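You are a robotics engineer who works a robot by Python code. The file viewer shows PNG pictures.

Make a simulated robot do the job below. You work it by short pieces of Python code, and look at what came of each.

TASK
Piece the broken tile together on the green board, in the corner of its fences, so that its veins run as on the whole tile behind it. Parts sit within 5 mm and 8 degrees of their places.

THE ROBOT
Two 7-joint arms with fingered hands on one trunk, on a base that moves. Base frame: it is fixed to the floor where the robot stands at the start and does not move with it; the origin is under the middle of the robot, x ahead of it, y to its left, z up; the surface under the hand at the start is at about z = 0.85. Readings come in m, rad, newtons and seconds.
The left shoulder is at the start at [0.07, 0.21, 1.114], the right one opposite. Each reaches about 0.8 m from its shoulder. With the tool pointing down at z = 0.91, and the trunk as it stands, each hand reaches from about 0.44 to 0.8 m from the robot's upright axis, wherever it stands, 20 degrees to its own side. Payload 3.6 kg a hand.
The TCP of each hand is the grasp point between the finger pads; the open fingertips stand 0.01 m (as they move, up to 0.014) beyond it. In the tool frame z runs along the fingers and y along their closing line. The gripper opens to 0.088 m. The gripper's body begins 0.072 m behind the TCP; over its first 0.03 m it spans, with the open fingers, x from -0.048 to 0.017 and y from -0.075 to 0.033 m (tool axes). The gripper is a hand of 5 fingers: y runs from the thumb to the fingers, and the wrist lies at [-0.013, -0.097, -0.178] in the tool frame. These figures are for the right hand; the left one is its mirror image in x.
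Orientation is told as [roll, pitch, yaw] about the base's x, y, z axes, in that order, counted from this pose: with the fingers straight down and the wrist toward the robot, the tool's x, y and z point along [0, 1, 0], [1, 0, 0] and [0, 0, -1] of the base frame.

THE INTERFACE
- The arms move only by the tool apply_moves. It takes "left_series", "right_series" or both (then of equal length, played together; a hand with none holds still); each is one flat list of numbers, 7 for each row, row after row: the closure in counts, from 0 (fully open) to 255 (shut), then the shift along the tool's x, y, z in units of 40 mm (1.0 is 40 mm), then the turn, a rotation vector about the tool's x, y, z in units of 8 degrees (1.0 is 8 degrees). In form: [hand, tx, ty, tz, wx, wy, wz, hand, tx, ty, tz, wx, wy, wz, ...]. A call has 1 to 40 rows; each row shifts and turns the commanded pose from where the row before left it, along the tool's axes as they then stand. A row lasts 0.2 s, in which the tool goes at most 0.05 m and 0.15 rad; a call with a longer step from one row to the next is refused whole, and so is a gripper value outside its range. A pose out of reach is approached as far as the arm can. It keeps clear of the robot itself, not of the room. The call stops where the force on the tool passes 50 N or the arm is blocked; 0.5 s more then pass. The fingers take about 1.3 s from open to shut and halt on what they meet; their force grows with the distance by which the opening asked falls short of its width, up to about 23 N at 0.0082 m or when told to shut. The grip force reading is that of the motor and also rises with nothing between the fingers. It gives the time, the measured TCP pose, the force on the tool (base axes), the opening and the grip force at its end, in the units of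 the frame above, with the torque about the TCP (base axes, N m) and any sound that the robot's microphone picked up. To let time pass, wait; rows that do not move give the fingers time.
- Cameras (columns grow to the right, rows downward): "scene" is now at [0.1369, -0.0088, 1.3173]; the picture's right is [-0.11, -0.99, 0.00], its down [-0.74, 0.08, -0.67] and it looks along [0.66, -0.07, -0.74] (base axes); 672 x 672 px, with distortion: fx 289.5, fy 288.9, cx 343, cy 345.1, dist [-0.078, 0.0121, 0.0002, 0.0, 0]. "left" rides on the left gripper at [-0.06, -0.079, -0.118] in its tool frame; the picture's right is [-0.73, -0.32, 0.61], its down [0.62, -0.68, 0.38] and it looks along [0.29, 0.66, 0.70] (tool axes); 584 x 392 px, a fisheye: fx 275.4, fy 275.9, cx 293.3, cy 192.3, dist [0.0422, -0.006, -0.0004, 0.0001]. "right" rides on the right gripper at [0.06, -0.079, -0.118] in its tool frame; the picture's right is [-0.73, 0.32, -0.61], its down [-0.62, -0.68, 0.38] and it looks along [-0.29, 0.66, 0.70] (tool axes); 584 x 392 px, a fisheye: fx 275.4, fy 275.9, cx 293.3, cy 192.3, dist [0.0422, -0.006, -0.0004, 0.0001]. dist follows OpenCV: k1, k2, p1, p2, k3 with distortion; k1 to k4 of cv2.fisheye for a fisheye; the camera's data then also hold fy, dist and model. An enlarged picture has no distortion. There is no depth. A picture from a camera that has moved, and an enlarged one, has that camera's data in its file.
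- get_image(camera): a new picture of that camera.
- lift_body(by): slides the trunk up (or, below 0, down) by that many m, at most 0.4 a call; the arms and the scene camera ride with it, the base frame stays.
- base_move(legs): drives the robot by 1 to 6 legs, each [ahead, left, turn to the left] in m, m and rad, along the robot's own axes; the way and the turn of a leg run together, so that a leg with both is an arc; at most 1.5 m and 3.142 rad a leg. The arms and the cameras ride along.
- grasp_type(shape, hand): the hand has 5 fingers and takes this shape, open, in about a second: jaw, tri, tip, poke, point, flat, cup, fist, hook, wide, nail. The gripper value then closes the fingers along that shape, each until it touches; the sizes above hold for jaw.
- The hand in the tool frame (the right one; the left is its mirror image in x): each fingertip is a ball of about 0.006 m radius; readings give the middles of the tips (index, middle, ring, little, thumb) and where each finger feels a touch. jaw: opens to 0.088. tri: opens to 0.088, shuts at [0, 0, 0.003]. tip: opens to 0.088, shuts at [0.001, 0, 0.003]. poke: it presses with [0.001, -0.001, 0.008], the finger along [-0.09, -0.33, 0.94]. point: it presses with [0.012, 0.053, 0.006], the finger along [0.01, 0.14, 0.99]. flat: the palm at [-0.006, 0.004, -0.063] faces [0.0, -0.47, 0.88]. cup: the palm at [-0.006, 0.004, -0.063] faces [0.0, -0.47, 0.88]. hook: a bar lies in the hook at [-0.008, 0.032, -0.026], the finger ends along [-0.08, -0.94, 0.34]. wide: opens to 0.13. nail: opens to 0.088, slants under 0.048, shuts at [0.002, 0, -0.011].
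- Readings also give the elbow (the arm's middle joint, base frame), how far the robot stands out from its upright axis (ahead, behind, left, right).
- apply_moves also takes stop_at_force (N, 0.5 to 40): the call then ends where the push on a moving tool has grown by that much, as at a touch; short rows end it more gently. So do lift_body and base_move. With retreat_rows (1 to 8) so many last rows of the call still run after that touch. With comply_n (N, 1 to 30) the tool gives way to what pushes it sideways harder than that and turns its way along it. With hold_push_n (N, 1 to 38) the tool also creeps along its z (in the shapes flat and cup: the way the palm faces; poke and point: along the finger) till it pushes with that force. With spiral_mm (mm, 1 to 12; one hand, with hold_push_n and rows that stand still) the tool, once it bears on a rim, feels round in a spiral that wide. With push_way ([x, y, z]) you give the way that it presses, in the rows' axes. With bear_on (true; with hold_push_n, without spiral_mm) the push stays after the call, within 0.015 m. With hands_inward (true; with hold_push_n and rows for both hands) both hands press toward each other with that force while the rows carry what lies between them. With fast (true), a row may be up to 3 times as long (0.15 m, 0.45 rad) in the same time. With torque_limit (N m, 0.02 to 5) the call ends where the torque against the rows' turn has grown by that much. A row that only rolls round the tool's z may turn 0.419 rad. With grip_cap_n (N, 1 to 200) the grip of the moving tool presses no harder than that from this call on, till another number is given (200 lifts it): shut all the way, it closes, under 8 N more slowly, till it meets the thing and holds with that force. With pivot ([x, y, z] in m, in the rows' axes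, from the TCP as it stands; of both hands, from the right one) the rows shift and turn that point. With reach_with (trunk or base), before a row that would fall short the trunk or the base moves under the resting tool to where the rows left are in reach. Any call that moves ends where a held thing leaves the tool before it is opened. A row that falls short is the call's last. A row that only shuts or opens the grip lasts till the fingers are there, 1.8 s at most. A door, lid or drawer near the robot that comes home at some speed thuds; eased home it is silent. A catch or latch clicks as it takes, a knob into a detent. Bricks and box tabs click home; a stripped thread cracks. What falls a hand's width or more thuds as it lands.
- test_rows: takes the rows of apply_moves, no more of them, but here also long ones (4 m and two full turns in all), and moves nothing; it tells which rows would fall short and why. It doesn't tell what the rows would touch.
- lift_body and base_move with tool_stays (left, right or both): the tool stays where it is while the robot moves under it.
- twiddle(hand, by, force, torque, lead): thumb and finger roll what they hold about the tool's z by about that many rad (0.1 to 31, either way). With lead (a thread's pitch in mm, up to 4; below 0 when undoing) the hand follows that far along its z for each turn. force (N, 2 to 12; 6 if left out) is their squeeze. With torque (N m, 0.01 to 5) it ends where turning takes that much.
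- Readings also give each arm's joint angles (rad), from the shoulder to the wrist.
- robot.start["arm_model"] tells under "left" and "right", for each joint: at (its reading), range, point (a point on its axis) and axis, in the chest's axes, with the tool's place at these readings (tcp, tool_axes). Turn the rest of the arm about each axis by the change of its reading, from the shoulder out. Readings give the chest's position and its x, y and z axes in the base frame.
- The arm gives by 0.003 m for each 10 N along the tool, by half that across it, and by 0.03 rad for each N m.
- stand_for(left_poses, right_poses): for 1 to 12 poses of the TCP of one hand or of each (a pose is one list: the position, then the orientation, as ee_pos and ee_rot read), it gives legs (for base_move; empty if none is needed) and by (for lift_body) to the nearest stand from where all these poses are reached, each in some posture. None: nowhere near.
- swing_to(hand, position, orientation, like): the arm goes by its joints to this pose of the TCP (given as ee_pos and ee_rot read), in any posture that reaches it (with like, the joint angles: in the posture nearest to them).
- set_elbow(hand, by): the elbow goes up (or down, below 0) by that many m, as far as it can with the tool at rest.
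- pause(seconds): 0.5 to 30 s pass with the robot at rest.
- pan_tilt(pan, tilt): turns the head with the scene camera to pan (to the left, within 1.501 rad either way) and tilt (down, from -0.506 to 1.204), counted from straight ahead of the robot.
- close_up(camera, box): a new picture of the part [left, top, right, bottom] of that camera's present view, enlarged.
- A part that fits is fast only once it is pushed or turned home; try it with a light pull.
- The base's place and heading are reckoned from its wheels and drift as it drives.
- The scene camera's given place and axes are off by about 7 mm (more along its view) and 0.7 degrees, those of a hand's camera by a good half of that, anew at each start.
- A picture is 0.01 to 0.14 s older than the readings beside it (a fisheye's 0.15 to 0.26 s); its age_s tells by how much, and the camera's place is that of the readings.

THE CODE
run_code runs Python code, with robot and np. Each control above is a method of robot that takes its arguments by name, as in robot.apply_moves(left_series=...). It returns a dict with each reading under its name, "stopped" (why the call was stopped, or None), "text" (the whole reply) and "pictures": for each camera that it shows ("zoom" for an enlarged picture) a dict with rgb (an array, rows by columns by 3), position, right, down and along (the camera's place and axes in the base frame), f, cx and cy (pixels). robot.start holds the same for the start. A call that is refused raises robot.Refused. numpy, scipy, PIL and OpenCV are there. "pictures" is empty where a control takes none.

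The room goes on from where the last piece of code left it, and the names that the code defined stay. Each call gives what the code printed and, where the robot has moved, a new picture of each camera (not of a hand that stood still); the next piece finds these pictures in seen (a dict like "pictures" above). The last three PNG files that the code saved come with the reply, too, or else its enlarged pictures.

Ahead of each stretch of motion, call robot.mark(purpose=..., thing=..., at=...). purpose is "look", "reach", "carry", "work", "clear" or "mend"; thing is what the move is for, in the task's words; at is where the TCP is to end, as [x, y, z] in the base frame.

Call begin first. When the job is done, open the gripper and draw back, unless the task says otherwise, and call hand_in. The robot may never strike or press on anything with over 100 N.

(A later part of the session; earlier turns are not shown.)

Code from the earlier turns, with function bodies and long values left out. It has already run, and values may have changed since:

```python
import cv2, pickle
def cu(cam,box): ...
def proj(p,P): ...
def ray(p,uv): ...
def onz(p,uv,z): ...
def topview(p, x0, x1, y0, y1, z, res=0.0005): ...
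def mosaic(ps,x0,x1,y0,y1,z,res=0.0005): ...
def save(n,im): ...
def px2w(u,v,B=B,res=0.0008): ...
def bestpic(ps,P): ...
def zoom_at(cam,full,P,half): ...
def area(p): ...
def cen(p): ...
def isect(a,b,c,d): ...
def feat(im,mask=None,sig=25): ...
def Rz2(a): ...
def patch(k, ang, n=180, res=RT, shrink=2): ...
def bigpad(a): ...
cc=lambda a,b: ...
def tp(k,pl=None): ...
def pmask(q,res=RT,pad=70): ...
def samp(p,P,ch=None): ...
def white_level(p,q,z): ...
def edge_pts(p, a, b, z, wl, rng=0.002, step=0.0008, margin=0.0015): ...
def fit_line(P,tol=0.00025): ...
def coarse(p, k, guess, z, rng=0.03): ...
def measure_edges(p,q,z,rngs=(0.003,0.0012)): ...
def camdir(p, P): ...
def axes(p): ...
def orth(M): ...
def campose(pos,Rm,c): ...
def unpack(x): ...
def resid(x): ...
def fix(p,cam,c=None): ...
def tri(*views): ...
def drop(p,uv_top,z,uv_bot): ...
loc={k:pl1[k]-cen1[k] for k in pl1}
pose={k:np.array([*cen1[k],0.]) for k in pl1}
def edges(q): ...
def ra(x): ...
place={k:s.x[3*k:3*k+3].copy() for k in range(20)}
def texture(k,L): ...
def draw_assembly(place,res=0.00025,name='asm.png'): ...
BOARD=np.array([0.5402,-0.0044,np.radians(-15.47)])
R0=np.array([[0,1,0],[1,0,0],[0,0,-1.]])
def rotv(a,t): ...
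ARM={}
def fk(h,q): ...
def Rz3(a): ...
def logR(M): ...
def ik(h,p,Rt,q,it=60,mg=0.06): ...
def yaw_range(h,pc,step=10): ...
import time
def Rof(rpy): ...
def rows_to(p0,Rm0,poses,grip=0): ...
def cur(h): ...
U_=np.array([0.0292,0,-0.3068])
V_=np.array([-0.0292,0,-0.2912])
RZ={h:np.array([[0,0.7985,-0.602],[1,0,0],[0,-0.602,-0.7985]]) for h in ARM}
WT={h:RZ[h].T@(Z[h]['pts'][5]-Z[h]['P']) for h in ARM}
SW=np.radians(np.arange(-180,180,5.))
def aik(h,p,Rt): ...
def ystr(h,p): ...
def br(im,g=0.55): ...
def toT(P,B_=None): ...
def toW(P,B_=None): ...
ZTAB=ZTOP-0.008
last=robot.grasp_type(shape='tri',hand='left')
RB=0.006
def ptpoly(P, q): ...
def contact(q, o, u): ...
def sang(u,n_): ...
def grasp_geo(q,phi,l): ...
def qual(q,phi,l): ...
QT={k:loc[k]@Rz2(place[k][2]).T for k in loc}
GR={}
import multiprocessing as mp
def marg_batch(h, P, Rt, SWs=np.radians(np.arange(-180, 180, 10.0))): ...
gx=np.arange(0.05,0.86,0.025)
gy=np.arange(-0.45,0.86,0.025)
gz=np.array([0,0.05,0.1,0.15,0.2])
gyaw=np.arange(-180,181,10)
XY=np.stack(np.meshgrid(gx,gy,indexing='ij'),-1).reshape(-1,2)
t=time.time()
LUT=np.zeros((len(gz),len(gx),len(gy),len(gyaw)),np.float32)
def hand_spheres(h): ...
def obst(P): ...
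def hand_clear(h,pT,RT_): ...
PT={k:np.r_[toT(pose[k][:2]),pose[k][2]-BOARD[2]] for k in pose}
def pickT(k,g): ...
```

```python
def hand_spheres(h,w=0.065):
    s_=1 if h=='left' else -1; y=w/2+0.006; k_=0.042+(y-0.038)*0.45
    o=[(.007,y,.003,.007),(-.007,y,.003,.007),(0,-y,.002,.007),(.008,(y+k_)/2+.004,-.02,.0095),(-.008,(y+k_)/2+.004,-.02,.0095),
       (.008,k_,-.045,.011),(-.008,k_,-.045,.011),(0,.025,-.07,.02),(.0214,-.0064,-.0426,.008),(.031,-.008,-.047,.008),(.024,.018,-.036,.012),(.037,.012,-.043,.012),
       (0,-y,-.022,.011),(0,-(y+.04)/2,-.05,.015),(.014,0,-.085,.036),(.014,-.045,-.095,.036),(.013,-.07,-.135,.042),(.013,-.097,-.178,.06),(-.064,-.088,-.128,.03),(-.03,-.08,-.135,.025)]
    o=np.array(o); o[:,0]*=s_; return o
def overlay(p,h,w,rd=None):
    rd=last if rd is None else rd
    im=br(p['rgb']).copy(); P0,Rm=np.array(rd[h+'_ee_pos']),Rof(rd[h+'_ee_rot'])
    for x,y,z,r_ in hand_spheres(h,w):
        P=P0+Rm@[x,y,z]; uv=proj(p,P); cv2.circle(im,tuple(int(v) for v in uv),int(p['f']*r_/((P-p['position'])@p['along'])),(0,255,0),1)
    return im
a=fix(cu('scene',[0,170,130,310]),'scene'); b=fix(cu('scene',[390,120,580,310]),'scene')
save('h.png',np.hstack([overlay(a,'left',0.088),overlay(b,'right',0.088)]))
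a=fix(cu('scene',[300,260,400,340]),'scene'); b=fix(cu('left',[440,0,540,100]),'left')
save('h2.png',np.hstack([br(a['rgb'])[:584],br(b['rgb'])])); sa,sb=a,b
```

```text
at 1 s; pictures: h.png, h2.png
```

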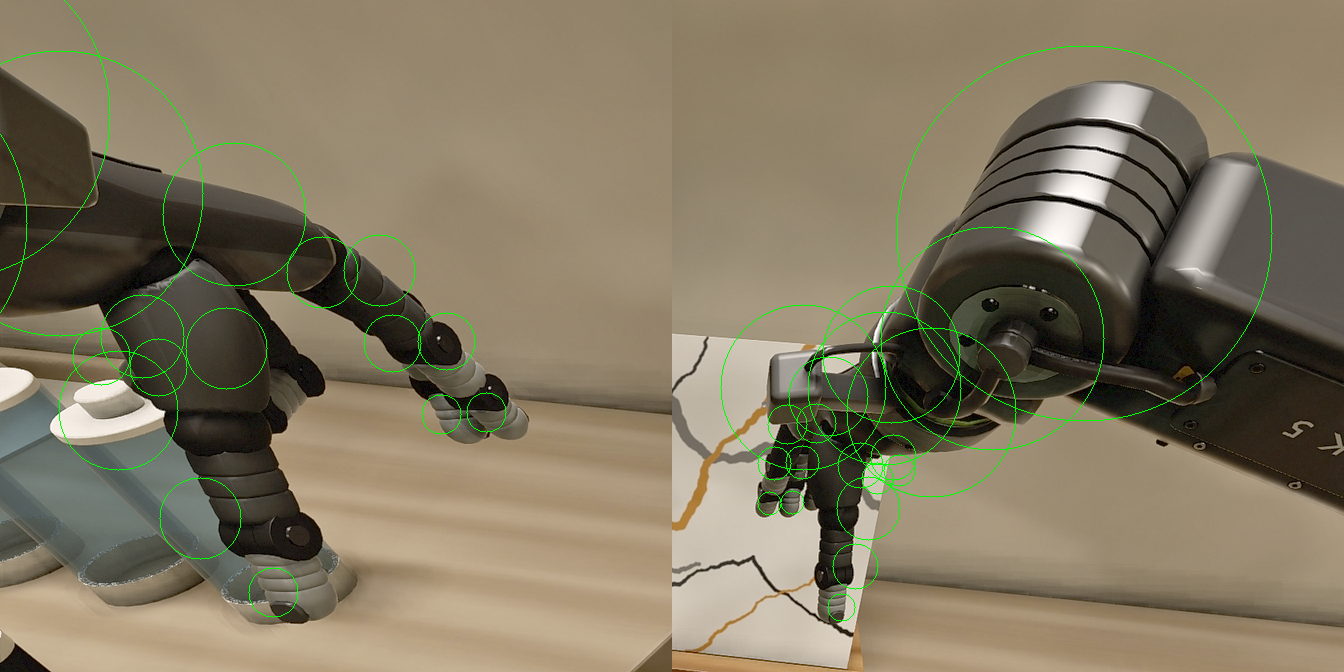

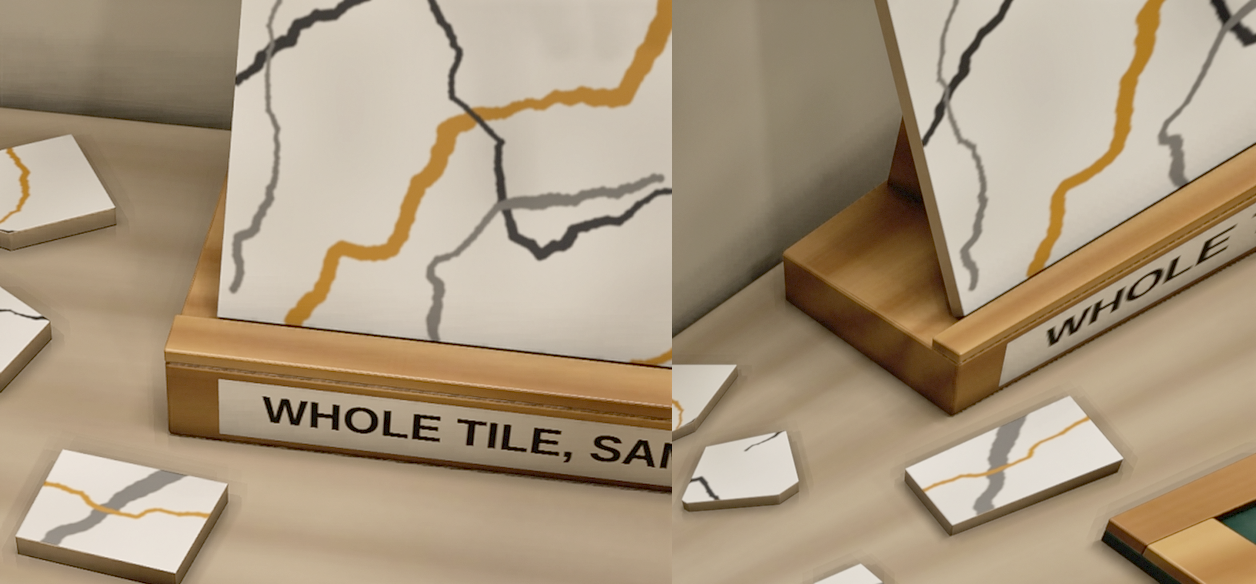

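```python
for nm,v in (('front bottom',((sa,(169,433)),(sb,(951-672,414)))),('front top',((sa,(165,351)),(sb,(959-672,354))))):
    P,e=tri(*v); print(nm,np.round(toT(P),4),e)
print('back bottom',toT(onz(sb,(787-672,299),ZTAB)))
def obst(P):
    def box(lo,hi): return np.linalg.norm(np.maximum(np.maximum(np.array(lo)-P,P-np.array(hi)),0),axis=-1)
    d1=0.322-P[...,0]; d2=box((0.122,-0.277,0),(0.30,0.015,0.896))
    nn=np.array([-0.86,0,0.511]); f_=(P-[0.144,0,0.896])@nn
    dy=np.maximum(np.maximum(P[...,1]-0.002,-0.264-P[...,1]),0); dzz=np.maximum(P[...,2]-1.08,0)
    d3=np.hypot(np.maximum(np.maximum(f_,dzz),0),dy)
    return np.minimum(np.minimum(d1,d2),d3)
def hand_clear(h,pT,RT_,w=0.065):
    sp=hand_spheres(h,w); return (obst(pT+sp[:,:3]@RT_.T)-sp[:,3]).min()
def others_clear(k,pT,yaw,w,rest):
    y=w/2+0.006; tips=np.array([[y,.007],[y,-.007],[-y,0]])@Rz2(yaw).T+pT
    return min([ptpoly(tips,loc[j]@Rz2(PT[j][2]).T+PT[j][:2])[0].min() for j in rest if j!=k]+[1])-0.007
from scipy.interpolate import RegularGridInterpolator as RGI
LI=RGI((gz,gx,gy,gyaw),LUT,bounds_error=False,fill_value=-1)
def lut(h,stn,pT,yaw):
    # stn (n,4): X,Y,heading,dz
    d=pT-stn[:,:2]; c,s_=np.cos(stn[:,2]),np.sin(stn[:,2]); x=c*d[:,0]+s_*d[:,1]; y=-s_*d[:,0]+c*d[:,1]; a=(np.degrees(yaw-stn[:,2])+180)%360-180
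    if h=='right': y=-y;a=-a
    return LI(np.c_[stn[:,3],x,y,a])
CAND={}
for k in range(20):
    for h in ('left','right'):
        L_=[]
        for d,g in GR[k].items():
            if g['q']>20.5: continue
            p,y=pickT(k,g); c1=hand_clear(h,np.r_[p,0.868],Rz3(y)@R0,g['w']+.012); c2=others_clear(k,p,y,g['w']+.012,range(20))
            c3=hand_clear(h,np.r_[place[k][:2]+g['c'],0.874],Rz3(g['phi'])@R0)
            if min(c1,c3)>0.004 and c2>0.001: L_.append((d,p,y,c1,c2))
        CAND[k,h]=L_
STN=np.array([(X,Y,np.radians(hd),dz) for X in (-.52,-.56,-.6,-.65) for Y in np.arange(-.45,.31,.05) for hd in range(-60,61,15) for dz in gz])
SC={}
for k in range(20):
    for h in ('left','right'):
        if not CAND[k,h]: SC[k,h]=np.full((1,len(STN)),-1.); continue
        SC[k,h]=np.array([np.minimum(lut(h,STN,p,y),lut(h,STN,place[k][:2]+GR[k][d]['c'],np.radians(d))) for d,p,y,_,_ in CAND[k,h]])
BS=np.array([np.maximum(SC[k,'left'].max(0),SC[k,'right'].max(0)) for k in range(20)])
for k in range(20):
    i=BS[k].argmax(); print(k,round(BS[k,i],2),np.round(STN[i]*[1,1,57.3,1],2),(BS[k]>0.1).sum(),[c[0] for c in CAND[k,'left']])
cnt=(BS>0.08).sum(0)
for i in np.argsort(-cnt-np.clip(BS,0,.3).mean(0))[:15]: print(np.round(STN[i]*[1,1,57.3,1],2),cnt[i],[k for k in range(20) if BS[k,i]<=0.08])
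```

```text
front bottom [0.124  0.0131 0.8577] [1.5, 1.0]
front top [0.1244 0.0133 0.895 ] [1.1, 0.8]
back bottom [[0.2823036  0.01277327 0.85733342]]
0 0.71 [-5.2e-01  3.0e-01 -6.0e+01  5.0e-02] 131 [-110, -105, -100, -95, -90, -85, -80, -75, -70, -15, -10, -5, 0, 5, 10, 15, 20]
1 0.33 [-0.52  0.3  30.    0.15] 145 [-20, -15, -10, -5, 0, 55, 60]
2 0.65 [-5.2e-01  5.0e-02 -6.0e+01  1.5e-01] 429 [-180, -175, -170, -165, -160, -145, -125, 90, 95, 100, 105, 110, 115, 120, 125, 170, 175]
3 0.71 [-5.2e-01  2.5e-01 -6.0e+01  5.0e-02] 179 [-110, -105, -100, -95, -90, -85]
4 0.77 [ -0.52   0.3  -60.     0.15] 574 [-100, -95, -70, -65, -60, 0, 5, 10, 15, 80, 85, 115, 120]
5 0.85 [-0.52  0.3  30.    0.2 ] 1282 [-180, -175, -170, -165, -160, -155, -110, -105, -100, -95, -90, -85, -80, -5, 0, 5, 10, 15, 20, 25, 70, 75, 80, 85, 90, 95, 100, 175]
6 0.77 [-0.52  0.15 45.    0.2 ] 1342 [-90, -85, -80, -55, -15, -10, -5, 0, 5, 10, 15, 90]
7 0.88 [ -0.6   -0.05 -30.     0.2 ] 1300 [-180, -175, -100, -95, -90, -85, -30, -10, -5, 0, 5, 80, 85, 90, 95, 170, 175]
8 0.64 [-0.52  0.15 45.    0.15] 1094 [-180, -175, -170, -165, -100, -95, -90, -85, -80, -75, -70, -20, -15, -10, -5, 0, 5, 10, 15, 80, 85, 90, 95, 100, 105, 110, 160, 165, 170, 175]
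9 0.71 [ -0.52  -0.35 -45.     0.2 ] 1565 [-180, -175, -105, -100, -95, -90, -85, -80, 0, 5, 75, 80, 85, 90, 95, 100]
10 0.7 [-0.52 -0.1  60.    0.2 ] 1536 [-180, -175, -170, -165, -15, -10, -5, 0, 5, 10, 15, 165, 170, 175]
11 0.6 [ -0.52   0.15 -60.     0.15] 1432 [-180, -175, -170, -165, -160, -110, -105, -100, -95, -90, -85, -10, -5, 0, 5, 10, 15, 20, 70, 75, 80, 85, 90, 95, 170, 175]
12 0.81 [ -0.65  -0.2  -15.     0.2 ] 1497 [-180, -175, -170, -165, -160, -105, -100, -95, -90, -15, -10, -5, 0, 5, 10, 15, 20, 75, 80, 85, 90, 165, 170, 175]
13 0.86 [-0.65  0.25 30.    0.2 ] 1778 [-180, -175, -170, -165, -20, -15, -10, -5, 0, 5, 10, 15, 20, 165, 170, 175]
14 0.97 [ -0.65   0.2  -60.     0.2 ] 2503 [-180, -100, -95, -90, -85, -80, -75, -70, -20, -15, -10, -5, 0, 80, 85, 90, 95, 100, 105, 110, 160, 165, 170, 175]
15 0.93 [-0.56 -0.4   0.    0.2 ] 2378 [-180, -175, -170, -165, -160, -120, -115, -70, -65, -60, -55, -50, -45, -40, -10, -5, 0, 5, 10, 15, 60, 65, 70, 120, 125, 130, 135, 165, 170, 175]
16 0.77 [-0.65 -0.15 45.    0.2 ] 1467 [-100, -95, -90, -85, 80, 85, 90, 95, 100, 105]
17 0.75 [ -0.56  -0.2  -60.     0.2 ] 1348 [-180, -155, -150, -145, -95, -90, -85, -80, -75, -70, -5, 0, 5, 20, 25, 30, 35, 80, 85, 90, 95, 100, 105, 110, 145, 150, 155, 175]
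18 0.74 [-0.65  0.1  30.    0.2 ] 1766 [-180, -175, -85, -80, -75, -70, -20, -15, -10, -5, 0, 5, 95, 100, 105, 110, 160, 165, 170, 175]
19 0.82 [ -0.65  -0.3  -15.     0.2 ] 2305 [-180, -175, -170, -165, -160, -105, -100, -95, -90, -85, -80, -75, -10, -5, 0, 5, 10, 15, 20, 75, 80, 85, 90, 95, 100, 105, 110, 170, 175]
[-0.56  0.15 30.    0.05] 18 [0, 1]
[-0.52  0.25 15.    0.  ] 18 [0, 1]
[-0.52  0.25 15.    0.05] 18 [0, 1]
[-0.56  0.15 30.    0.  ] 18 [0, 1]
[-0.52  0.2  15.    0.  ] 18 [0, 1]
[ -0.52   0.05 -45.     0.15] 18 [12, 17]
[ -0.52   0.15 -45.     0.  ] 18 [16, 17]
[ -0.52   0.05 -30.     0.05] 18 [16, 17]
[ -0.52  -0.05 -30.     0.05] 18 [0, 5]
[ -0.52   0.05 -30.     0.1 ] 18 [16, 17]
[ -0.52   0.05 -30.     0.  ] 18 [9, 17]
[ -0.52   0.1  -30.     0.1 ] 18 [16, 17]
[ -0.52  -0.   -30.     0.05] 18 [5, 17]
[ -0.52   0.15 -45.     0.05] 18 [16, 17]
[ -0.52  -0.05 -30.     0.  ] 18 [5, 6]
at 1 s; pictures: none, as the robot has not moved
```

```python
def table(stn):
    S_=np.array([stn],float); S_[:,2]=np.radians(S_[:,2]); print('--',stn)
    for k in [11,15,13,5,4,6,8,2,9,10,17,14,16,7,3,18,1,12,19,0]:
        o=[]
        for h in ('left','right'):
            L_=[]
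            for d,p,y,c1,c2 in CAND[k,h]:
                m=min(lut(h,S_,p,y)[0],lut(h,S_,place[k][:2]+GR[k][d]['c'],np.radians(d))[0])
                if m>0.05: L_.append((d,int(np.degrees(y)+180)%360-180,m,GR[k][d]['q']))
            # best per sector
            for sec in (-180,-90,0,90):
                M_=[x for x in L_ if abs((x[0]-sec+180)%360-180)<=45]
                if M_:
                    x=max(M_,key=lambda x:min(x[2],.3)-x[3]*.008); o.append('%s %d<-%d m%.2f q%d'%(h[0],*x))
        print(k,' | '.join(o))
table((-.52,.05,-30,.1)); table((-.52,.05,-20,.1)); table((-.52,-.14,15.5,.1))
```

```text
-- (-0.52, 0.05, -30, 0.1)
11 l -175<-94 m0.17 q5 | l -95<-174 m0.28 q5 | l 0<--92 m0.12 q6
15 l -175<--102 m0.15 q4 | l 65<-138 m0.06 q14 | r -50<-23 m0.08 q9 | r 0<-73 m0.15 q1
13 l -165<--51 m0.17 q15 | l 0<-114 m0.18 q0
5 l -80<--108 m0.09 q15 | l 10<--18 m0.07 q4 | l 85<-57 m0.06 q4
4 l -65<--70 m0.33 q15 | l 10<-5 m0.19 q10
6 l -55<--93 m0.36 q15 | l 0<--38 m0.13 q3
8 l -85<-135 m0.21 q4 | l 0<--141 m0.15 q3
2 l -165<-33 m0.30 q15 | l -125<-73 m0.09 q20
9 l -175<-15 m0.14 q19 | l 5<--166 m0.07 q19
10 l 0<--98 m0.22 q3
17 
14 l 170<-174 m0.13 q6 | l -85<--81 m0.36 q5 | l -10<--6 m0.09 q6 | r -5<--1 m0.07 q11 | r 80<-84 m0.07 q20
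16 
7 l -175<--66 m0.28 q19 | l -95<-14 m0.46 q11 | l -30<-79 m0.23 q18
3 l -85<--53 m0.27 q19
18 r 165<-4 m0.08 q15 | r 100<--61 m0.37 q10
1 l -10<--8 m0.06 q9 | l 55<-57 m0.13 q18
12 l -180<--33 m0.30 q1 | l 0<-147 m0.14 q1 | l 80<--134 m0.06 q11
19 l -90<--75 m0.28 q1 | r -90<--75 m0.13 q1 | r 5<-20 m0.36 q4 | r 85<-100 m0.18 q6
0 l 0<-49 m0.09 q1
-- (-0.52, 0.05, -20, 0.1)
11 l -165<-104 m0.16 q15 | l -95<-174 m0.19 q5 | l 5<--87 m0.18 q5 | l 70<--22 m0.05 q19
15 l -160<--87 m0.18 q19 | l 60<-133 m0.05 q19 | r -55<-18 m0.13 q4 | r 0<-73 m0.33 q1 | r 60<-133 m0.08 q19
13 l 0<-114 m0.06 q0
5 l 10<--18 m0.13 q4 | l 80<-52 m0.05 q9
4 l -60<--65 m0.17 q20 | l 10<-5 m0.22 q10
6 l -55<--93 m0.25 q15 | l 0<--38 m0.19 q3
8 l -85<-135 m0.08 q4 | l 0<--141 m0.14 q3
2 l -160<-38 m0.24 q20
9 
10 l -5<--103 m0.16 q6
17 
14 l 170<-174 m0.13 q6 | l -85<--81 m0.48 q5 | l -10<--6 m0.16 q6 | r -10<--6 m0.15 q6 | r 95<-99 m0.26 q5
16 r 95<--32 m0.39 q1
7 l -175<--66 m0.16 q19 | l -95<-14 m0.42 q11 | l -5<-104 m0.17 q14
3 
18 r 170<-9 m0.21 q10 | r 100<--61 m0.31 q10
1 l -10<--8 m0.13 q9
12 l -180<--33 m0.28 q1 | l 0<-147 m0.10 q1
19 r -90<--75 m0.06 q1 | r 5<-20 m0.23 q4 | r 90<-105 m0.18 q1
0 
-- (-0.52, -0.14, 15.5, 0.1)
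11 l 80<--12 m0.07 q9
15 l -60<-13 m0.26 q5 | l -45<-28 m0.17 q14 | r -55<-18 m0.09 q4 | r 5<-78 m0.25 q4 | r 65<-138 m0.24 q14
13 l -15<-99 m0.07 q15
5 
4 
6 
8 
2 
9 l -100<-90 m0.07 q10 | r -180<-10 m0.16 q20 | r -100<-90 m0.05 q10
10 r -180<-83 m0.13 q3
17 r 150<--109 m0.19 q16 | r -70<-32 m0.05 q19 | r 0<-102 m0.15 q14 | r 110<--149 m0.06 q20
14 l -85<--81 m0.58 q5 | l -10<--6 m0.32 q6 | r -10<--6 m0.10 q6 | r 95<-99 m0.48 q5
16 r 95<--32 m0.28 q1
7 l -95<-14 m0.54 q11 | l -30<-79 m0.24 q18
3 
18 r 175<-14 m0.31 q9 | r -5<--166 m0.10 q9 | r 100<--61 m0.21 q10
1 
12 l -175<--28 m0.16 q4 | l -100<-47 m0.46 q11 | l 0<-147 m0.17 q1
19 r -175<--160 m0.12 q4 | r 95<-110 m0.19 q4
0
at 1 s; pictures: none, as the robot has not moved
```

```python
def postmap(h,p):
    yaws=np.arange(-240,181,5); im=np.zeros((len(SW),len(yaws),3),np.uint8)
    for j,y in enumerate(yaws):
        r=aik(h,p,Rz3(np.radians(y))@R0)
        if r is None: im[:,j]=60; continue
        m=r[1]; a=np.maximum(m[0],m[2]); b=np.maximum(m[1],m[3])
        im[:,j,0]=np.where(a>0,110+np.clip(a*400,0,145),0); im[:,j,1]=np.where(b>0,110+np.clip(b*400,0,145),0)
    im[:,np.where(yaws%90==0)[0],2]=255; im[::18,:,2]=255
    im=cv2.resize(im,None,fx=4,fy=3,interpolation=cv2.INTER_NEAREST); cv2.putText(im,str(np.round(p,2).tolist()),(5,15),0,.5,(255,255,255)); return cv2.copyMakeBorder(im,2,2,2,2,cv2.BORDER_CONSTANT,value=(255,255,255))
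save('k.png',np.vstack([np.hstack([postmap('left',np.array([x,y,-0.36])) for y in (0.5,0.35,0.2,0.05)]) for x in (0.6,0.5,0.4,0.3)]))
print(np.degrees(SW[58]))
```

```text
110.0
at 1 s; pictures: k.png
```

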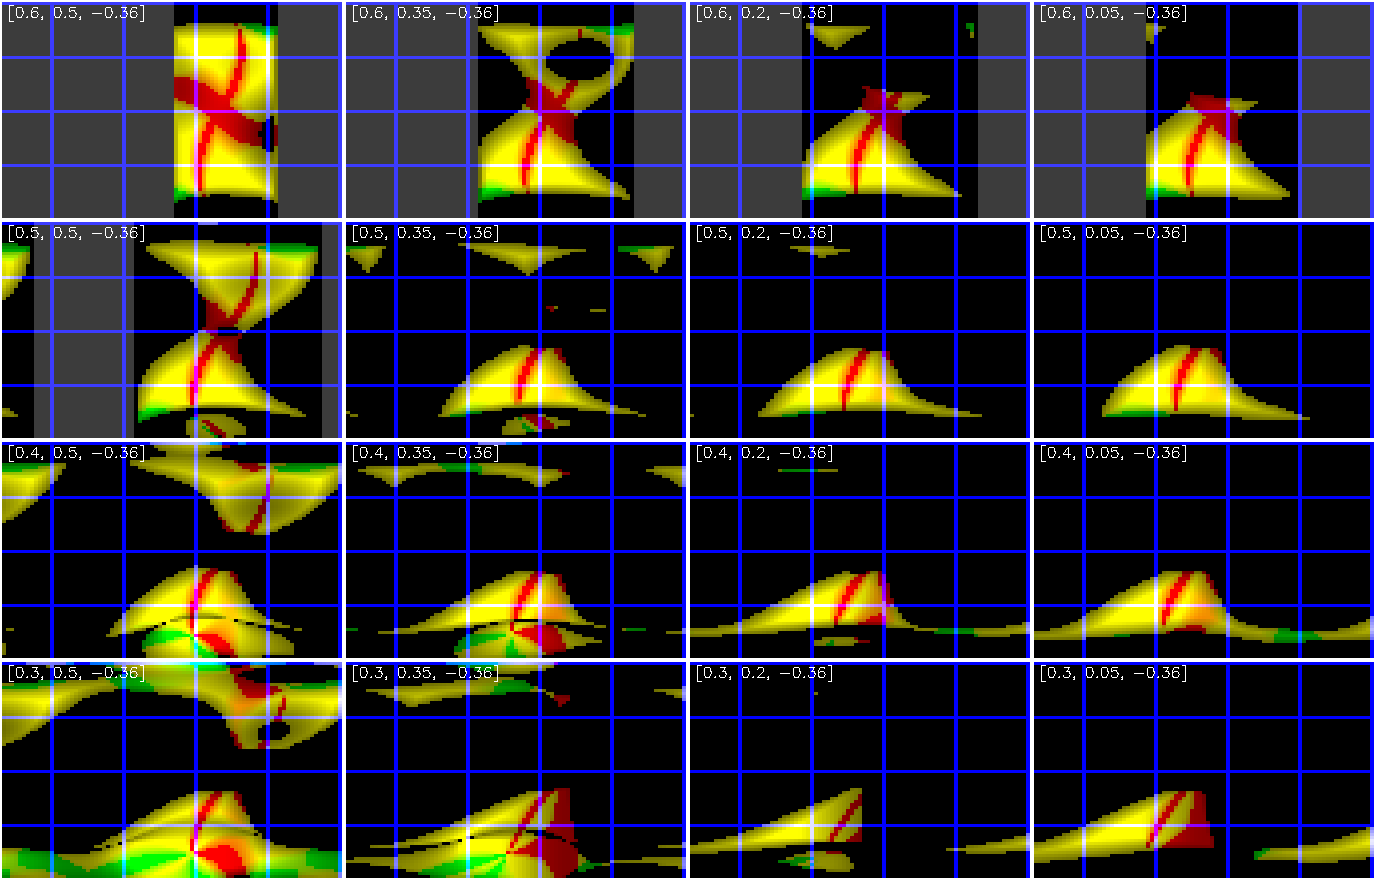

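```python
import inspect
src_=inspect.getsource(marg_batch) if False else None
def marg_main(P,Rt,SWs=np.radians(np.arange(30,146,4.))):
    h='left'; S=np.array([0.0673,0.2102,0.0003]); W=P+Rt@WT[h]; d=W-S; D=np.linalg.norm(d,axis=1)
    lu,lv=np.linalg.norm(U_),np.linalg.norm(V_); c=(D*D-lu*lu-lv*lv)/(2*lu*lv); ok=np.abs(c)<1
    q4=np.arccos(np.clip(c,-1,1))+np.arctan2(U_[0],-U_[2])+np.arctan2(-V_[0],-V_[2])
    Re=np.zeros((len(P),3,3)); Re[:,0,0]=Re[:,2,2]=np.cos(q4); Re[:,1,1]=1; Re[:,0,2]=-np.sin(q4); Re[:,2,0]=np.sin(q4)
    w=U_+Re@V_; w/=np.linalg.norm(w,axis=1,keepdims=True); ey=np.tile([0,1.,0],(len(P),1)); B0=np.stack([w,ey,np.cross(w,ey)],2)
    n_=d/D[:,None]; e1=np.cross([0,0,1.],n_); e1/=np.linalg.norm(e1,axis=1,keepdims=True)+1e-9; e2=np.cross(n_,e1)
    Y=np.cos(SWs)[None,:,None]*e1[:,None]+np.sin(SWs)[None,:,None]*e2[:,None]; N=np.broadcast_to(n_[:,None],Y.shape)
    Rs=np.stack([N,Y,np.cross(N,Y)],3)@B0.transpose(0,2,1)[:,None]
    Rw=Re.transpose(0,2,1)[:,None]@Rs.transpose(0,1,3,2)@(Rt@RZ[h].T)
    lim=ARM[h]['lim']; wrap=lambda x:(x+np.pi)%(2*np.pi)-np.pi
    M=lambda x,i:np.minimum(x-lim[i,0],lim[i,1]-x)
    b=np.arcsin(np.clip(-Rs[...,1,2],-1,1)); a=np.arctan2(Rs[...,0,2],Rs[...,2,2]); c=np.arctan2(Rs[...,1,0],Rs[...,1,1])
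    m1=np.maximum(np.minimum.reduce([M(-a,0),M(b,1),M(c,2)]),np.minimum.reduce([M(wrap(-a+np.pi),0),M(wrap((np.pi-b)),1),M(wrap((c+np.pi)),2)]))
    be=np.arccos(np.clip(Rw[...,2,2],-1,1)); al=np.arctan2(Rw[...,1,2],Rw[...,0,2]); ga=np.arctan2(Rw[...,2,1],-Rw[...,2,0])
    mg=np.minimum.reduce([m1,M(al,4),M(ga,6),M(be,5)]); mg=np.minimum(mg,np.minimum(M(q4,3),(q4-0.35)*.6)[:,None])
    E=S+Rs@U_
    for f_ in (0,0.5,1):
        Pp=E+(W[:,None]-E)*f_; dx=np.maximum(np.abs(Pp[...,0]+0.02)-0.16,0); dy=np.maximum(np.abs(Pp[...,1])-0.14,0)
        mg=np.minimum(mg,(np.hypot(dx,dy)-0.08)*10)
    mg=np.where(np.cumsum(b>np.radians(200),1)>0,-1,mg)
    return np.where(ok,mg.max(1),-0.5)
for iz,dz in enumerate(gz):
    for iy,y in enumerate(gyaw):
        LUT[iz,:,:,iy]=np.minimum(*[marg_main(np.c_[XY,np.full(len(XY),z-1.1147-dz)],Rz3(np.radians(y))@R0) for z in (0.868,0.90)]).reshape(len(gx),len(gy))
LI=RGI((gz,gx,gy,gyaw),LUT,bounds_error=False,fill_value=-1)
GRID=[[11,15,13,4,8],[5,6,2,9,10],[17,14,16,7,3],[18,1,12,19,0]]
FENCE=[np.array([[0,0.02],[0,-0.282],[0.02,-0.282],[0.02,0.02]]),np.array([[-0.232,0.02],[-0.232,0],[0.02,0],[0.02,0.02]])]
print([area(f) for f in FENCE])
def sep(a,b):
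    # separation of two convex CCW polygons (negative: overlap)
    def one(a,b):
        d=np.roll(a,-1,0)-a; nn=np.stack([d[:,1],-d[:,0]],1)/np.linalg.norm(d,axis=1,keepdims=True)
        return ((b[None]-a[:,None])*nn[:,None]).sum(-1).min(1).max()
    return max(one(a,b),one(b,a))
def exit_edge(q,c,d):
    # edge hit by the ray from c along d; returns index, point, outward normal, distance to the nearer corner
    e=np.roll(q,-1,0)-q; L=np.linalg.norm(e,axis=1); nn=np.stack([e[:,1],-e[:,0]],1)/L[:,None]; dn=nn@d
    t=np.where(dn>1e-6,((q-c)*nn).sum(1)/np.maximum(dn,1e-6),9); i=t.argmin(); P=c+t[i]*d; s_=(P-q[i])@e[i]/L[i]
    return i,P,nn[i],min(s_,L[i]-s_)
def insertion(k,g,obs,c=None,q=None):
    c=place[k][:2] if c is None else c; q=QT[k]+c if q is None else q
    obs=[o for o in obs if sep(o,q)<0.05]; best=None
    tips=g['tips']+c+np.array([g['u'],g['u'],-g['u']])*0.003
    s0=[min(sep(o,q),0) for o in obs]
    def free(a):
        d=np.array([np.cos(a),np.sin(a)]); return all(sep(o,q+l*d)>s_-0.0003 for o,s_ in zip(obs,s0) for l in (0.005,0.015))
    for a in np.radians(np.arange(-210,-59,5)):
        d=np.array([np.cos(a),np.sin(a)]); cu_=d@g['u']
        if abs(cu_)<np.cos(np.radians(42)) or not free(a): continue
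        i,P,nn,em=exit_edge(q,c,d); an=abs(sang(d,nn)); fing=cu_>0
        if an>27 or em<(0.0085 if fing else 0.004): continue
        for l in np.arange(0.010,0.036,0.001):
            if all(sep(o,q+l*d)>0.0015 and ptpoly(tips+l*d,o)[0].min()>0.0085 for o in obs): break
        else: continue
        t_=np.array([-nn[1],nn[0]]); pp=P+nn*RB+(np.array([[.007],[-.007]])*t_ if fing else 0)
        if any(ptpoly(pp,o)[0].min()<0.0085 for o in obs): continue
        shift=np.linalg.norm(np.atleast_2d(pp).mean(0)-(tips[:2].mean(0) if fing else tips[2]))
        cost=l*1000+max(an-12,0)*0.5+shift*200+(0 if fing else 2)
        if best is None or cost<best['cost']: best=dict(cost=cost,d=d,l=l,an=an,fing=fing,edge=i,shift=shift)
    return best
import itertools
states=[s_ for s_ in itertools.product(range(6),repeat=4) if all(s_[i]>=s_[i+1] for i in range(3))]
INS={}; t=time.time()
for r_ in range(4):
    for c_ in range(5):
        k=GRID[r_][c_]
        ds=sorted({c[0] for h in ('left','right') for c in CAND[k,h]})
        for tr in (0,1):
            for bl in (0,1):
                if (tr and (r_==0 or c_==4)) or (bl and (c_==0 or r_==3)): continue
                ks=[GRID[i][j] for i in range(r_+1) for j in range(c_+1) if (i,j)!=(r_,c_)]
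                if tr: ks+=[GRID[i][j] for i in range(r_) for j in range(c_+1,5)]
                if bl: ks+=[GRID[i][j] for i in range(r_+1,4) for j in range(c_)]
                obs=FENCE+[tp(j) for j in ks]
                for d in ds: INS[k,tr,bl,d]=insertion(k,GR[k][d],obs)
    print(r_,time.time()-t)
for r_ in range(4):
    for k in GRID[r_]:
        for tr in (0,1):
            for bl in (0,1):
                o=[(d,int(v['cost'])) for (kk,a,b,d),v in INS.items() if (kk,a,b)==(k,tr,bl) and v and d%15==0]
                if (k,tr,bl,CAND[k,'left'][0][0]) in INS and not(tr and bl): print(k,tr,bl,' '.join('%d:%d'%x for x in o))
```

```text
[np.float64(0.006039999999999999), np.float64(0.00504)]
0 1.9967689514160156
1 8.066113710403442
2 15.1324143409729
3 19.007405042648315
11 0 0 -180:18 -165:18 -105:18 -90:19 0:20 15:20 75:20 90:21
15 0 0 -180:18 -165:19 -120:19 -45:24 0:20 15:24 60:21 135:22 165:19
15 0 1 -165:32 -120:19 15:31 60:21
13 0 0 -165:35 15:36
13 0 1 -165:35 15:36
4 0 0 0:21 15:21 120:25
4 0 1 0:34 15:31 120:32
8 0 0 -180:24 -165:24 -90:20 -75:21 -15:28 0:26 15:26 90:22 105:23 165:26
8 0 1 -90:20 -75:21 90:22 105:24
5 0 0 -180:19 -165:18 -105:18 -90:18 0:21 15:20 75:20 90:20
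5 1 0 -180:19 -165:18 0:21 15:20 75:42
6 0 0 -90:24 -15:21 0:20 15:21 90:26
6 0 1 -90:24 15:36 90:26
6 1 0 -90:24 -15:21 0:20 15:21 90:26
2 0 0 -180:26 -165:24 -120:21 90:24 105:26 120:27
2 0 1 -180:26 -165:24 -120:21 90:24 105:26 120:27
2 1 0 -180:29 -165:24
9 0 0 -180:20 -105:22 -90:18 0:22 75:29 90:20
9 0 1 -180:20 -105:22 -90:18 0:22 75:29 90:20
9 1 0 -180:20 0:22
10 0 0 -180:20 -165:20 -15:24 0:22 15:22 165:22
10 0 1 -180:20 -165:20 -15:24 0:22 15:22 165:22
17 0 0 -180:23 -150:20 -90:18 -75:19 0:25 30:21 90:20 105:21
17 1 0 -180:23 -150:20 -90:29 0:25 30:21 90:30
14 0 0 -90:20 -75:22 90:22 105:24
14 0 1 -90:20 -75:22 90:22 105:24
14 1 0 -90:20 -75:22 90:22 105:24
16 0 0 -90:18 -75:19 90:20 105:21
16 0 1 -90:18 -75:19 90:20 105:21
16 1 0 -90:18 -75:20 90:20 105:22
7 0 0 -180:22 -90:22 -30:37 0:24 90:24
7 0 1 -180:24 -90:22 0:26 90:24
7 1 0 -180:22 -90:24 -30:37 0:24 90:26
3 0 0 -105:19 -90:18 -15:21
3 0 1 -105:19 -90:18
18 0 0 -180:19 -15:23 0:21 165:21
18 1 0 -180:19 -15:23 0:21 165:21
1 0 0 60:24
1 1 0 60:24
12 0 0 -180:18 -165:19 -105:19 -90:19 -15:21 0:20 15:21 75:21 90:21 165:19
12 1 0 -180:18 -165:19 -105:19 -90:19 -15:21 0:20 15:21 75:21 90:21 165:19
19 0 0 -180:19 -165:19 -105:19 -90:18 -75:20 0:21 15:21 75:22 90:20 105:22
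19 1 0 -180:19 -165:19 0:21 15:21
0 0 0 -105:19 -90:18 -75:20 -15:22 0:21 15:21
at 1 s; pictures: none, as the robot has not moved
```

```python
def insertion(k,g,obs,c=None,q=None,amax=32):
    c=place[k][:2] if c is None else c; q=QT[k]+c if q is None else q
    obs=[o for o in obs if sep(o,q)<0.05]; best=None
    tips=g['tips']+c+np.array([g['u'],g['u'],-g['u']])*0.003
    s0=[min(sep(o,q),0) for o in obs]
    def free(a):
        d=np.array([np.cos(a),np.sin(a)]); return all(sep(o,q+l*d)>s_-0.0003 for o,s_ in zip(obs,s0) for l in (0.005,0.015))
    for a in np.radians(np.arange(-210,-59,2.5)):
        d=np.array([np.cos(a),np.sin(a)]); cu_=d@g['u']
        if abs(cu_)<np.cos(np.radians(45)) or not free(a): continue
        i,P,nn,em=exit_edge(q,c,d); an=abs(sang(d,nn)); fing=cu_>0
        if an>amax or em<(0.0085 if fing else 0.0035): continue
        for l in np.arange(0.010,0.036,0.001):
            if all(sep(o,q+l*d)>0.0015 and ptpoly(tips+l*d,o)[0].min()>0.0085 for o in obs): break
        else: continue
        t_=np.array([-nn[1],nn[0]]); pp=P+nn*RB+(np.array([[.007],[-.007]])*t_ if fing else 0)
        if any(ptpoly(pp,o)[0].min()<0.0085 for o in obs): continue
        shift=np.linalg.norm(np.atleast_2d(pp).mean(0)-(tips[:2].mean(0) if fing else tips[2]))
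        cost=l*1000+max(an-12,0)*0.5+shift*200+(0 if fing else 2)
        if best is None or cost<best['cost']: best=dict(cost=cost,d=d,l=l,an=an,fing=fing,edge=i,shift=shift)
    return best
POS={GRID[r][c]:(r,c) for r in range(4) for c in range(5)}
def obs_for(k,tr,bl):
    r_,c_=POS[k]; ks=[GRID[i][j] for i in range(r_+1) for j in range(c_+1) if (i,j)!=(r_,c_)]
    if tr: ks+=[GRID[i][j] for i in range(r_) for j in range(c_+1,5)]
    if bl: ks+=[GRID[i][j] for i in range(r_+1,4) for j in range(c_)]
    return FENCE+[tp(j) for j in ks]
for key in list(INS):
    if INS[key] is None or INS[key]['cost']>28: INS[key]=insertion(key[0],GR[key[0]][key[3]],obs_for(*key[:3]))
print([(d,int(v['cost'])) for (k,a,b,d),v in INS.items() if k in (13,1) and v and not a and not b])
STN=np.array([(X,Y,np.radians(hd),dz) for X in (-.525,-.6,-.675) for Y in np.arange(-.39,.27,.05) for hd in (-44.5,-29.5,-14.5,0.5,15.5,30.5) for dz in (0,.1,.2)])
def mvcost(A_,B_):
    d=np.hypot(A_[:,None,0]-B_[None,:,0],A_[:,None,1]-B_[None,:,1]); a=np.abs(A_[:,None,2]-B_[None,:,2]); z=np.abs(A_[:,None,3]-B_[None,:,3])
    return (((d+a)>1e-3)*1.0+3*d+0.8*a+(z>1e-3)*0.5+2*z).astype(np.float32)
MV=mvcost(STN,STN); print(MV.shape)
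def mpen(m): return np.where(m<0.10,1e3,np.clip(0.3-m,0,1)*4).astype(np.float32)
PK={};PLc={}
for (k,h),L_ in CAND.items():
    for d,p,y,c1,c2 in L_:
        PK[k,h,d]=mpen(lut(h,STN,p,y))+(0.5 if c1<0.008 else 0); PLc[k,h,d]=mpen(lut(h,STN,place[k][:2]+GR[k][d]['c'],np.radians(d)))
def solve(state0,stn0):
    V={state0:(mvcost(np.array([stn0]),STN)[0],None)}
    for s_ in sorted(states,key=sum):
        if s_ not in V: continue
        v=V[s_][0]; T_=v[:,None]+MV; a1=T_.argmin(0); v1=T_.min(0)
        for r_ in range(4):
            c_=s_[r_]
            if c_==5 or (r_ and s_[r_-1]<=c_): continue
            k=GRID[r_][c_]; tr=int(r_>0 and s_[r_-1]>c_+1); bl=int(r_<3 and c_>0 and s_[r_+1]>=c_)
            ns=tuple(x+(i==r_) for i,x in enumerate(s_))
            if ns not in V: V[ns]=(np.full(len(STN),1e4,np.float32),np.empty(len(STN),object))
            for h in ('left','right'):
                for d,*_ in CAND[k,h]:
                    ins=INS.get((k,tr,bl,d))
                    if not ins: continue
                    v2=v1+PK[k,h,d]; ok=np.where(v2<500)[0]
                    if not len(ok): continue
                    ok=ok[np.argsort(v2[ok])[:150]]
                    T_=v2[ok,None]+MV[ok]; a2=ok[T_.argmin(0)]; q_=GR[k][d]['q']
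                    v3=T_.min(0)+PLc[k,h,d]+0.03*q_+0.1*max(q_-12,0)+0.06*(ins['cost']-18)
                    for j in np.where(v3<np.minimum(V[ns][0],500))[0]:
                        V[ns][0][j]=v3[j]; V[ns][1][j]=(s_,a1[a2[j]],a2[j],k,h,d)
    s_=(5,5,5,5); j=V[s_][0].argmin(); print('cost',V[s_][0][j]); o=[]
    while s_!=state0:
        ps,jp,ja,k,h,d=V[s_][1][j]; o.append((k,h,d,ja,j)); s_,j=ps,jp
    return o[::-1]
def showplan(o):
    f=lambda j:'(%.3f %.2f %d %.1f)'%tuple(STN[j]*[1,1,57.3,1])
    for k,h,d,ja,j in o:
        p,y=pickT(k,GR[k][d]); print(k,h,'place',d,'pick',int(np.degrees(y)+180)%360-180,'q%d'%GR[k][d]['q'],f(ja),'' if j==ja else '-> '+f(j),'m %.2f %.2f'%(lut(h,STN[[ja]],p,y)[0],lut(h,STN[[j]],place[k][:2]+GR[k][d]['c'],np.radians(d))[0]))
t=time.time(); plan=solve((0,0,0,0),(-.525,-.14,np.radians(15.5),0)); showplan(plan); print(time.time()-t)
```

```text
[(-175, 35), (-170, 35), (-165, 34), (0, 37), (5, 37), (10, 36), (15, 36), (20, 35), (0, 51), (55, 23), (60, 24)]
(756, 756)
cost 22.053692
11 left place 10 pick -82 q10 (-0.525 0.01 0 0.0)  m 0.30 0.32
15 right place 0 pick 73 q1 (-0.525 0.01 0 0.0)  m 0.56 0.33
5 left place 10 pick -18 q4 (-0.525 0.01 0 0.0)  m 0.50 0.30
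6 left place 0 pick -38 q3 (-0.525 0.01 0 0.0)  m 0.36 0.29
13 right place 0 pick 114 q0 (-0.525 0.16 30 0.0) -> (-0.525 0.16 30 0.1) m 0.40 0.28
17 right place -180 pick -78 q14 (-0.525 0.16 30 0.1)  m 0.43 0.33
4 right place 10 pick 5 q10 (-0.525 0.16 30 0.1)  m 0.35 0.42
14 right place 95 pick 99 q5 (-0.525 0.16 30 0.1)  m 0.46 0.39
2 right place -175 pick 23 q5 (-0.525 0.16 30 0.1)  m 0.31 0.15
16 right place 95 pick -32 q1 (-0.525 0.16 30 0.1)  m 0.60 0.46
18 right place 175 pick 14 q9 (-0.525 0.16 30 0.1) -> (-0.525 0.26 30 0.1) m 0.33 0.32
9 right place -95 pick 95 q5 (-0.525 0.26 30 0.1)  m 0.53 0.30
8 right place -85 pick 135 q4 (-0.525 0.26 30 0.1)  m 0.30 0.45
1 right place 0 pick 2 q16 (-0.525 0.26 30 0.1) -> (-0.525 0.16 -44 0.1) m 0.25 0.51
7 left place -95 pick 14 q11 (-0.525 0.16 -44 0.1)  m 0.27 0.74
10 left place -5 pick -103 q6 (-0.525 0.16 -44 0.1)  m 0.64 0.22
12 left place 0 pick 147 q1 (-0.525 0.16 -44 0.1) -> (-0.525 0.16 -44 0.0) m 0.19 0.15
19 left place -90 pick -75 q1 (-0.525 0.16 -44 0.0)  m 0.29 0.58
3 left place -95 pick -63 q9 (-0.525 0.16 -44 0.0)  m 0.35 0.67
0 left place -90 pick -41 q0 (-0.525 0.16 -44 0.0)  m 0.29 0.65
1.9837634563446045
at 1 s; pictures: none, as the robot has not moved
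```

```python
ua=fix(cu('scene',[0,380,292,672]),'scene'); ub=fix(cu('scene',[230,420,482,672]),'scene'); uc=fix(cu('scene',[420,420,672,672]),'scene')
print('legs',np.round(toT(onz(ua,[(523,292),(530,270),(447,278),(455,260)],0)),3),np.round(toT(onz(uc,[(852-672,1012-672)],0)),3))
for zb in (0.2,0.25,0.3): print(zb,np.round(onz(ub,[(775-672,457),(810-672,385),(860-672,352),(1045-672,330),(1100-672,355),(1131-672,403)],zb)[:,:2],3).tolist())
ul=fix(cu('left',[384,192,584,392]),'left')
for zb in (0.2,0.25,0.3): print(zb,np.round(onz(ul,[(380,283),(450,365),(583,503)],zb)[:,:2],3).tolist())
```

```text
legs [[-0.234  0.404  0.   ]
 [-0.196  0.408  0.   ]
 [-0.236  0.565  0.   ]
 [-0.204  0.567  0.   ]] [[-0.198 -0.671  0.   ]]
0.2 [[0.143, 0.225], [0.206, 0.186], [0.233, 0.122], [0.23, -0.124], [0.196, -0.192], [0.145, -0.22]]
0.25 [[0.142, 0.214], [0.203, 0.177], [0.229, 0.117], [0.226, -0.119], [0.193, -0.184], [0.144, -0.21]]
0.3 [[0.142, 0.204], [0.2, 0.169], [0.224, 0.111], [0.222, -0.114], [0.191, -0.175], [0.144, -0.201]]
0.2 [[0.15, 0.219], [0.049, 0.224], [-0.077, 0.216]]
0.25 [[0.163, 0.221], [0.066, 0.226], [-0.053, 0.219]]
0.3 [[0.176, 0.223], [0.084, 0.228], [-0.029, 0.221]]
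at 1 s; pictures: 152_zoom.png, 153_zoom.png, 154_zoom.png
```

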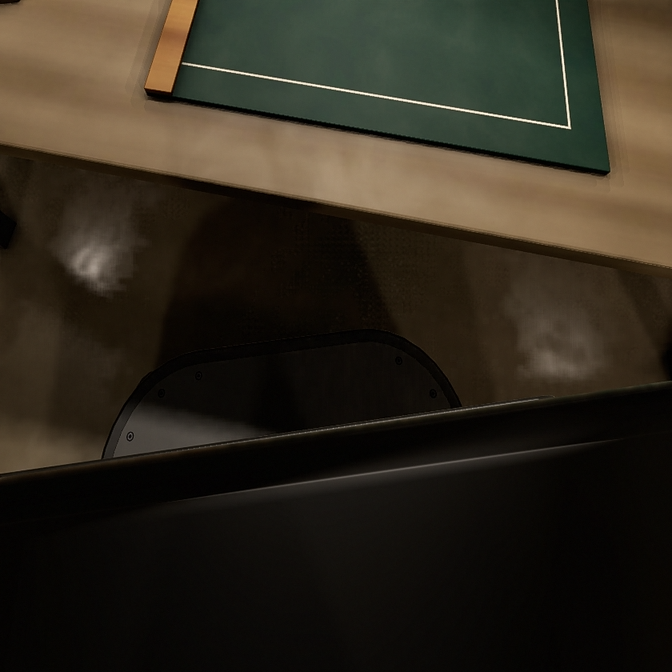

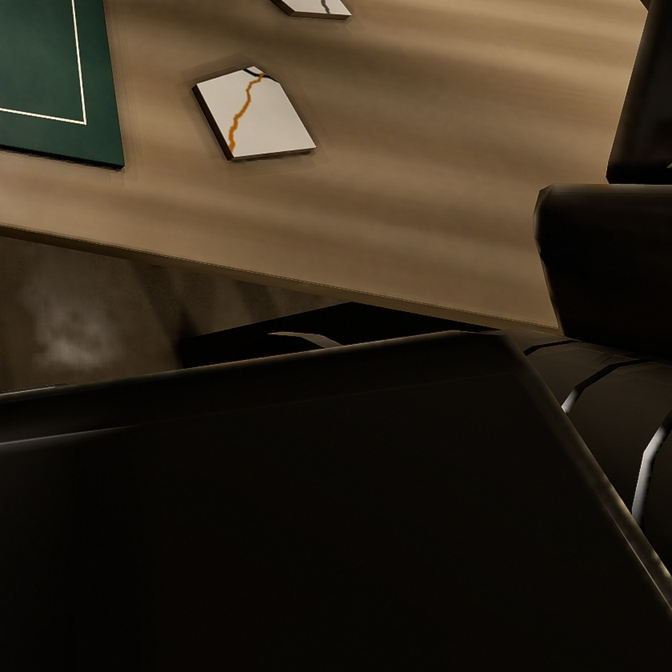

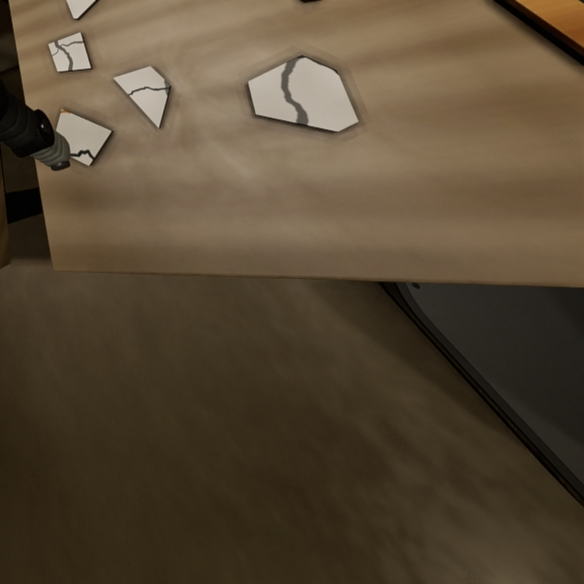

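```python
STN=np.array([(X,Y,np.radians(hd),dz) for X in (-.525,-.6) for Y in np.arange(-.29,.22,.05) for hd in (-44.5,-37,-29.5,-22,-14.5,-7,0.5,8,15.5,23,30.5,38) for dz in (0,.05,.1,.15,.2)])
def prep():
    global MV
    MV=mvcost(STN,STN)
    for (k,h),L_ in CAND.items():
        for d,p,y,c1,c2 in L_:
            PK[k,h,d]=mpen(lut(h,STN,p,y))+(0.5 if c1<0.008 else 0); PLc[k,h,d]=mpen(lut(h,STN,place[k][:2]+GR[k][d]['c'],np.radians(d)))
prep()
def solve(state0,stn0,h0='left',sw=0.8,ban=()):
    V={(state0,h0):(mvcost(np.array([stn0]),STN)[0],None)}
    for s_,hp in [(s_,hp) for s_ in sorted(states,key=sum) for hp in ('left','right')]:
        if (s_,hp) not in V: continue
        v=V[s_,hp][0]; ok=np.argsort(v)[:300]; T_=v[ok,None]+MV[ok]; a1=ok[T_.argmin(0)]; v1=T_.min(0)
        for r_ in range(4):
            c_=s_[r_]
            if c_==5 or (r_ and s_[r_-1]<=c_): continue
            k=GRID[r_][c_]; tr=int(r_>0 and s_[r_-1]>c_+1); bl=int(r_<3 and c_>0 and s_[r_+1]>=c_)
            for h in ('left','right'):
                ns=(tuple(x+(i==r_) for i,x in enumerate(s_)),h)
                if (k,h) in ban: continue
                if ns not in V: V[ns]=(np.full(len(STN),1e4,np.float32),np.empty(len(STN),object))
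                for d,*_ in CAND[k,h]:
                    ins=INS.get((k,tr,bl,d))
                    if not ins or (k,h,d) in ban: continue
                    v2=v1+PK[k,h,d]; ok=np.where(v2<500)[0]
                    if not len(ok): continue
                    ok=ok[np.argsort(v2[ok])[:200]]
                    T_=v2[ok,None]+MV[ok]; a2=ok[T_.argmin(0)]; q_=GR[k][d]['q']
                    v3=T_.min(0)+PLc[k,h,d]+0.03*q_+0.1*max(q_-12,0)+0.06*(ins['cost']-18)+sw*(h!=hp)
                    for j in np.where(v3<np.minimum(V[ns][0],500))[0]:
                        V[ns][0][j]=v3[j]; V[ns][1][j]=((s_,hp),a1[a2[j]],a2[j],k,h,d)
    s_=min([x for x in V if x[0]==(5,5,5,5)],key=lambda x:V[x][0].min()); j=V[s_][0].argmin(); print('cost',V[s_][0][j]); o=[]
    while s_[0]!=state0:
        ps,jp,ja,k,h,d=V[s_][1][j]; o.append((k,h,d,ja,j)); s_,j=ps,jp
    return o[::-1]
t=time.time(); plan=solve((0,0,0,0),(-.525,-.14,np.radians(15.5),0)); showplan(plan); print(time.time()-t)
plan2=solve((0,0,0,0),(-.525,-.14,np.radians(15.5),0),ban=[(k,'right') for k in range(16)]); showplan(plan2)
```

```text
cost 23.462181
11 right place 85 pick -7 q5 (-0.600 0.21 23 0.1)  m 0.27 0.49
15 right place 0 pick 73 q1 (-0.600 0.21 23 0.1)  m 0.29 0.54
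5 right place 10 pick -18 q4 (-0.600 0.21 23 0.1)  m 0.31 0.34
6 right place 0 pick -38 q3 (-0.600 0.21 23 0.1)  m 0.30 0.36
13 right place 0 pick 114 q0 (-0.600 0.21 23 0.1)  m 0.65 0.66
17 right place -180 pick -78 q14 (-0.525 0.16 30 0.1)  m 0.43 0.33
14 right place 95 pick 99 q5 (-0.525 0.16 30 0.1)  m 0.46 0.39
4 right place 10 pick 5 q10 (-0.525 0.16 30 0.1)  m 0.35 0.42
2 right place -175 pick 23 q5 (-0.525 0.16 30 0.1)  m 0.31 0.15
16 right place 95 pick -32 q1 (-0.525 0.16 30 0.1)  m 0.60 0.46
18 right place 170 pick 9 q10 (-0.525 0.16 30 0.1) -> (-0.525 0.21 38 0.1) m 0.35 0.27
9 right place -90 pick 100 q6 (-0.525 0.21 38 0.1)  m 0.55 0.26
8 right place -85 pick 135 q4 (-0.525 0.21 38 0.1)  m 0.35 0.41
1 right place 55 pick 57 q18 (-0.525 0.21 38 0.0) -> (-0.600 0.06 -7 0.0) m 0.19 0.38
7 left place -95 pick 14 q11 (-0.600 0.06 -7 0.0)  m 0.44 0.38
12 left place -180 pick -33 q1 (-0.600 0.06 -7 0.0) -> (-0.525 0.11 -44 0.0) m 0.37 0.32
19 left place -90 pick -75 q1 (-0.525 0.11 -44 0.0)  m 0.48 0.39
10 left place -5 pick -103 q6 (-0.525 0.11 -44 0.0)  m 0.47 0.20
3 left place -95 pick -63 q9 (-0.525 0.11 -44 0.0)  m 0.37 0.65
0 left place -80 pick -31 q10 (-0.525 0.11 -44 0.0)  m 0.24 0.53
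18.678525924682617
cost 27.531946
11 left place 5 pick -87 q5 (-0.525 0.01 -7 0.0)  m 0.28 0.29
5 left place 10 pick -18 q4 (-0.525 0.01 -7 0.0)  m 0.60 0.25
15 left place -115 pick -42 q15 (-0.525 0.01 -7 0.1)  m 0.18 0.44
6 left place 0 pick -38 q3 (-0.525 0.01 -7 0.1)  m 0.29 0.22
13 left place -170 pick -56 q10 (-0.525 0.01 -7 0.1) -> (-0.525 -0.04 -44 0.1) m 0.48 0.27
17 left place -150 pick -48 q16 (-0.525 -0.04 -44 0.1)  m 0.28 0.40
18 left place 170 pick 9 q10 (-0.525 -0.04 -44 0.1) -> (-0.525 -0.04 -44 0.2) m 0.16 0.39
14 left place -85 pick -81 q5 (-0.525 -0.04 -44 0.2)  m 0.32 0.29
4 left place 10 pick 5 q10 (-0.525 -0.04 -44 0.2)  m 0.34 0.11
8 left place -175 pick 45 q8 (-0.525 -0.04 -44 0.2)  m 0.38 0.20
2 left place -175 pick 23 q5 (-0.525 -0.04 -44 0.2)  m 0.33 0.37
16 left place 90 pick -37 q6 (-0.525 -0.04 -44 0.2)  m 0.41 0.10
9 left place -175 pick 15 q19 (-0.525 -0.04 -44 0.2)  m 0.43 0.37
1 left place 0 pick 2 q16 (-0.525 -0.04 -44 0.1) -> (-0.600 0.06 -29 0.1) m 0.33 0.15
12 left place -175 pick -28 q4 (-0.600 0.06 -29 0.1)  m 0.28 0.22
7 left place -95 pick 14 q11 (-0.600 0.06 -29 0.1)  m 0.61 0.71
19 left place -90 pick -75 q1 (-0.600 0.06 -29 0.1)  m 0.27 0.67
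10 left place -5 pick -103 q6 (-0.600 0.06 -29 0.1)  m 0.29 0.29
3 left place -95 pick -63 q9 (-0.525 0.16 -44 0.1)  m 0.30 0.70
0 left place -85 pick -36 q5 (-0.525 0.16 -44 0.1)  m 0.28 0.63
at 1 s; pictures: none, as the robot has not moved
```

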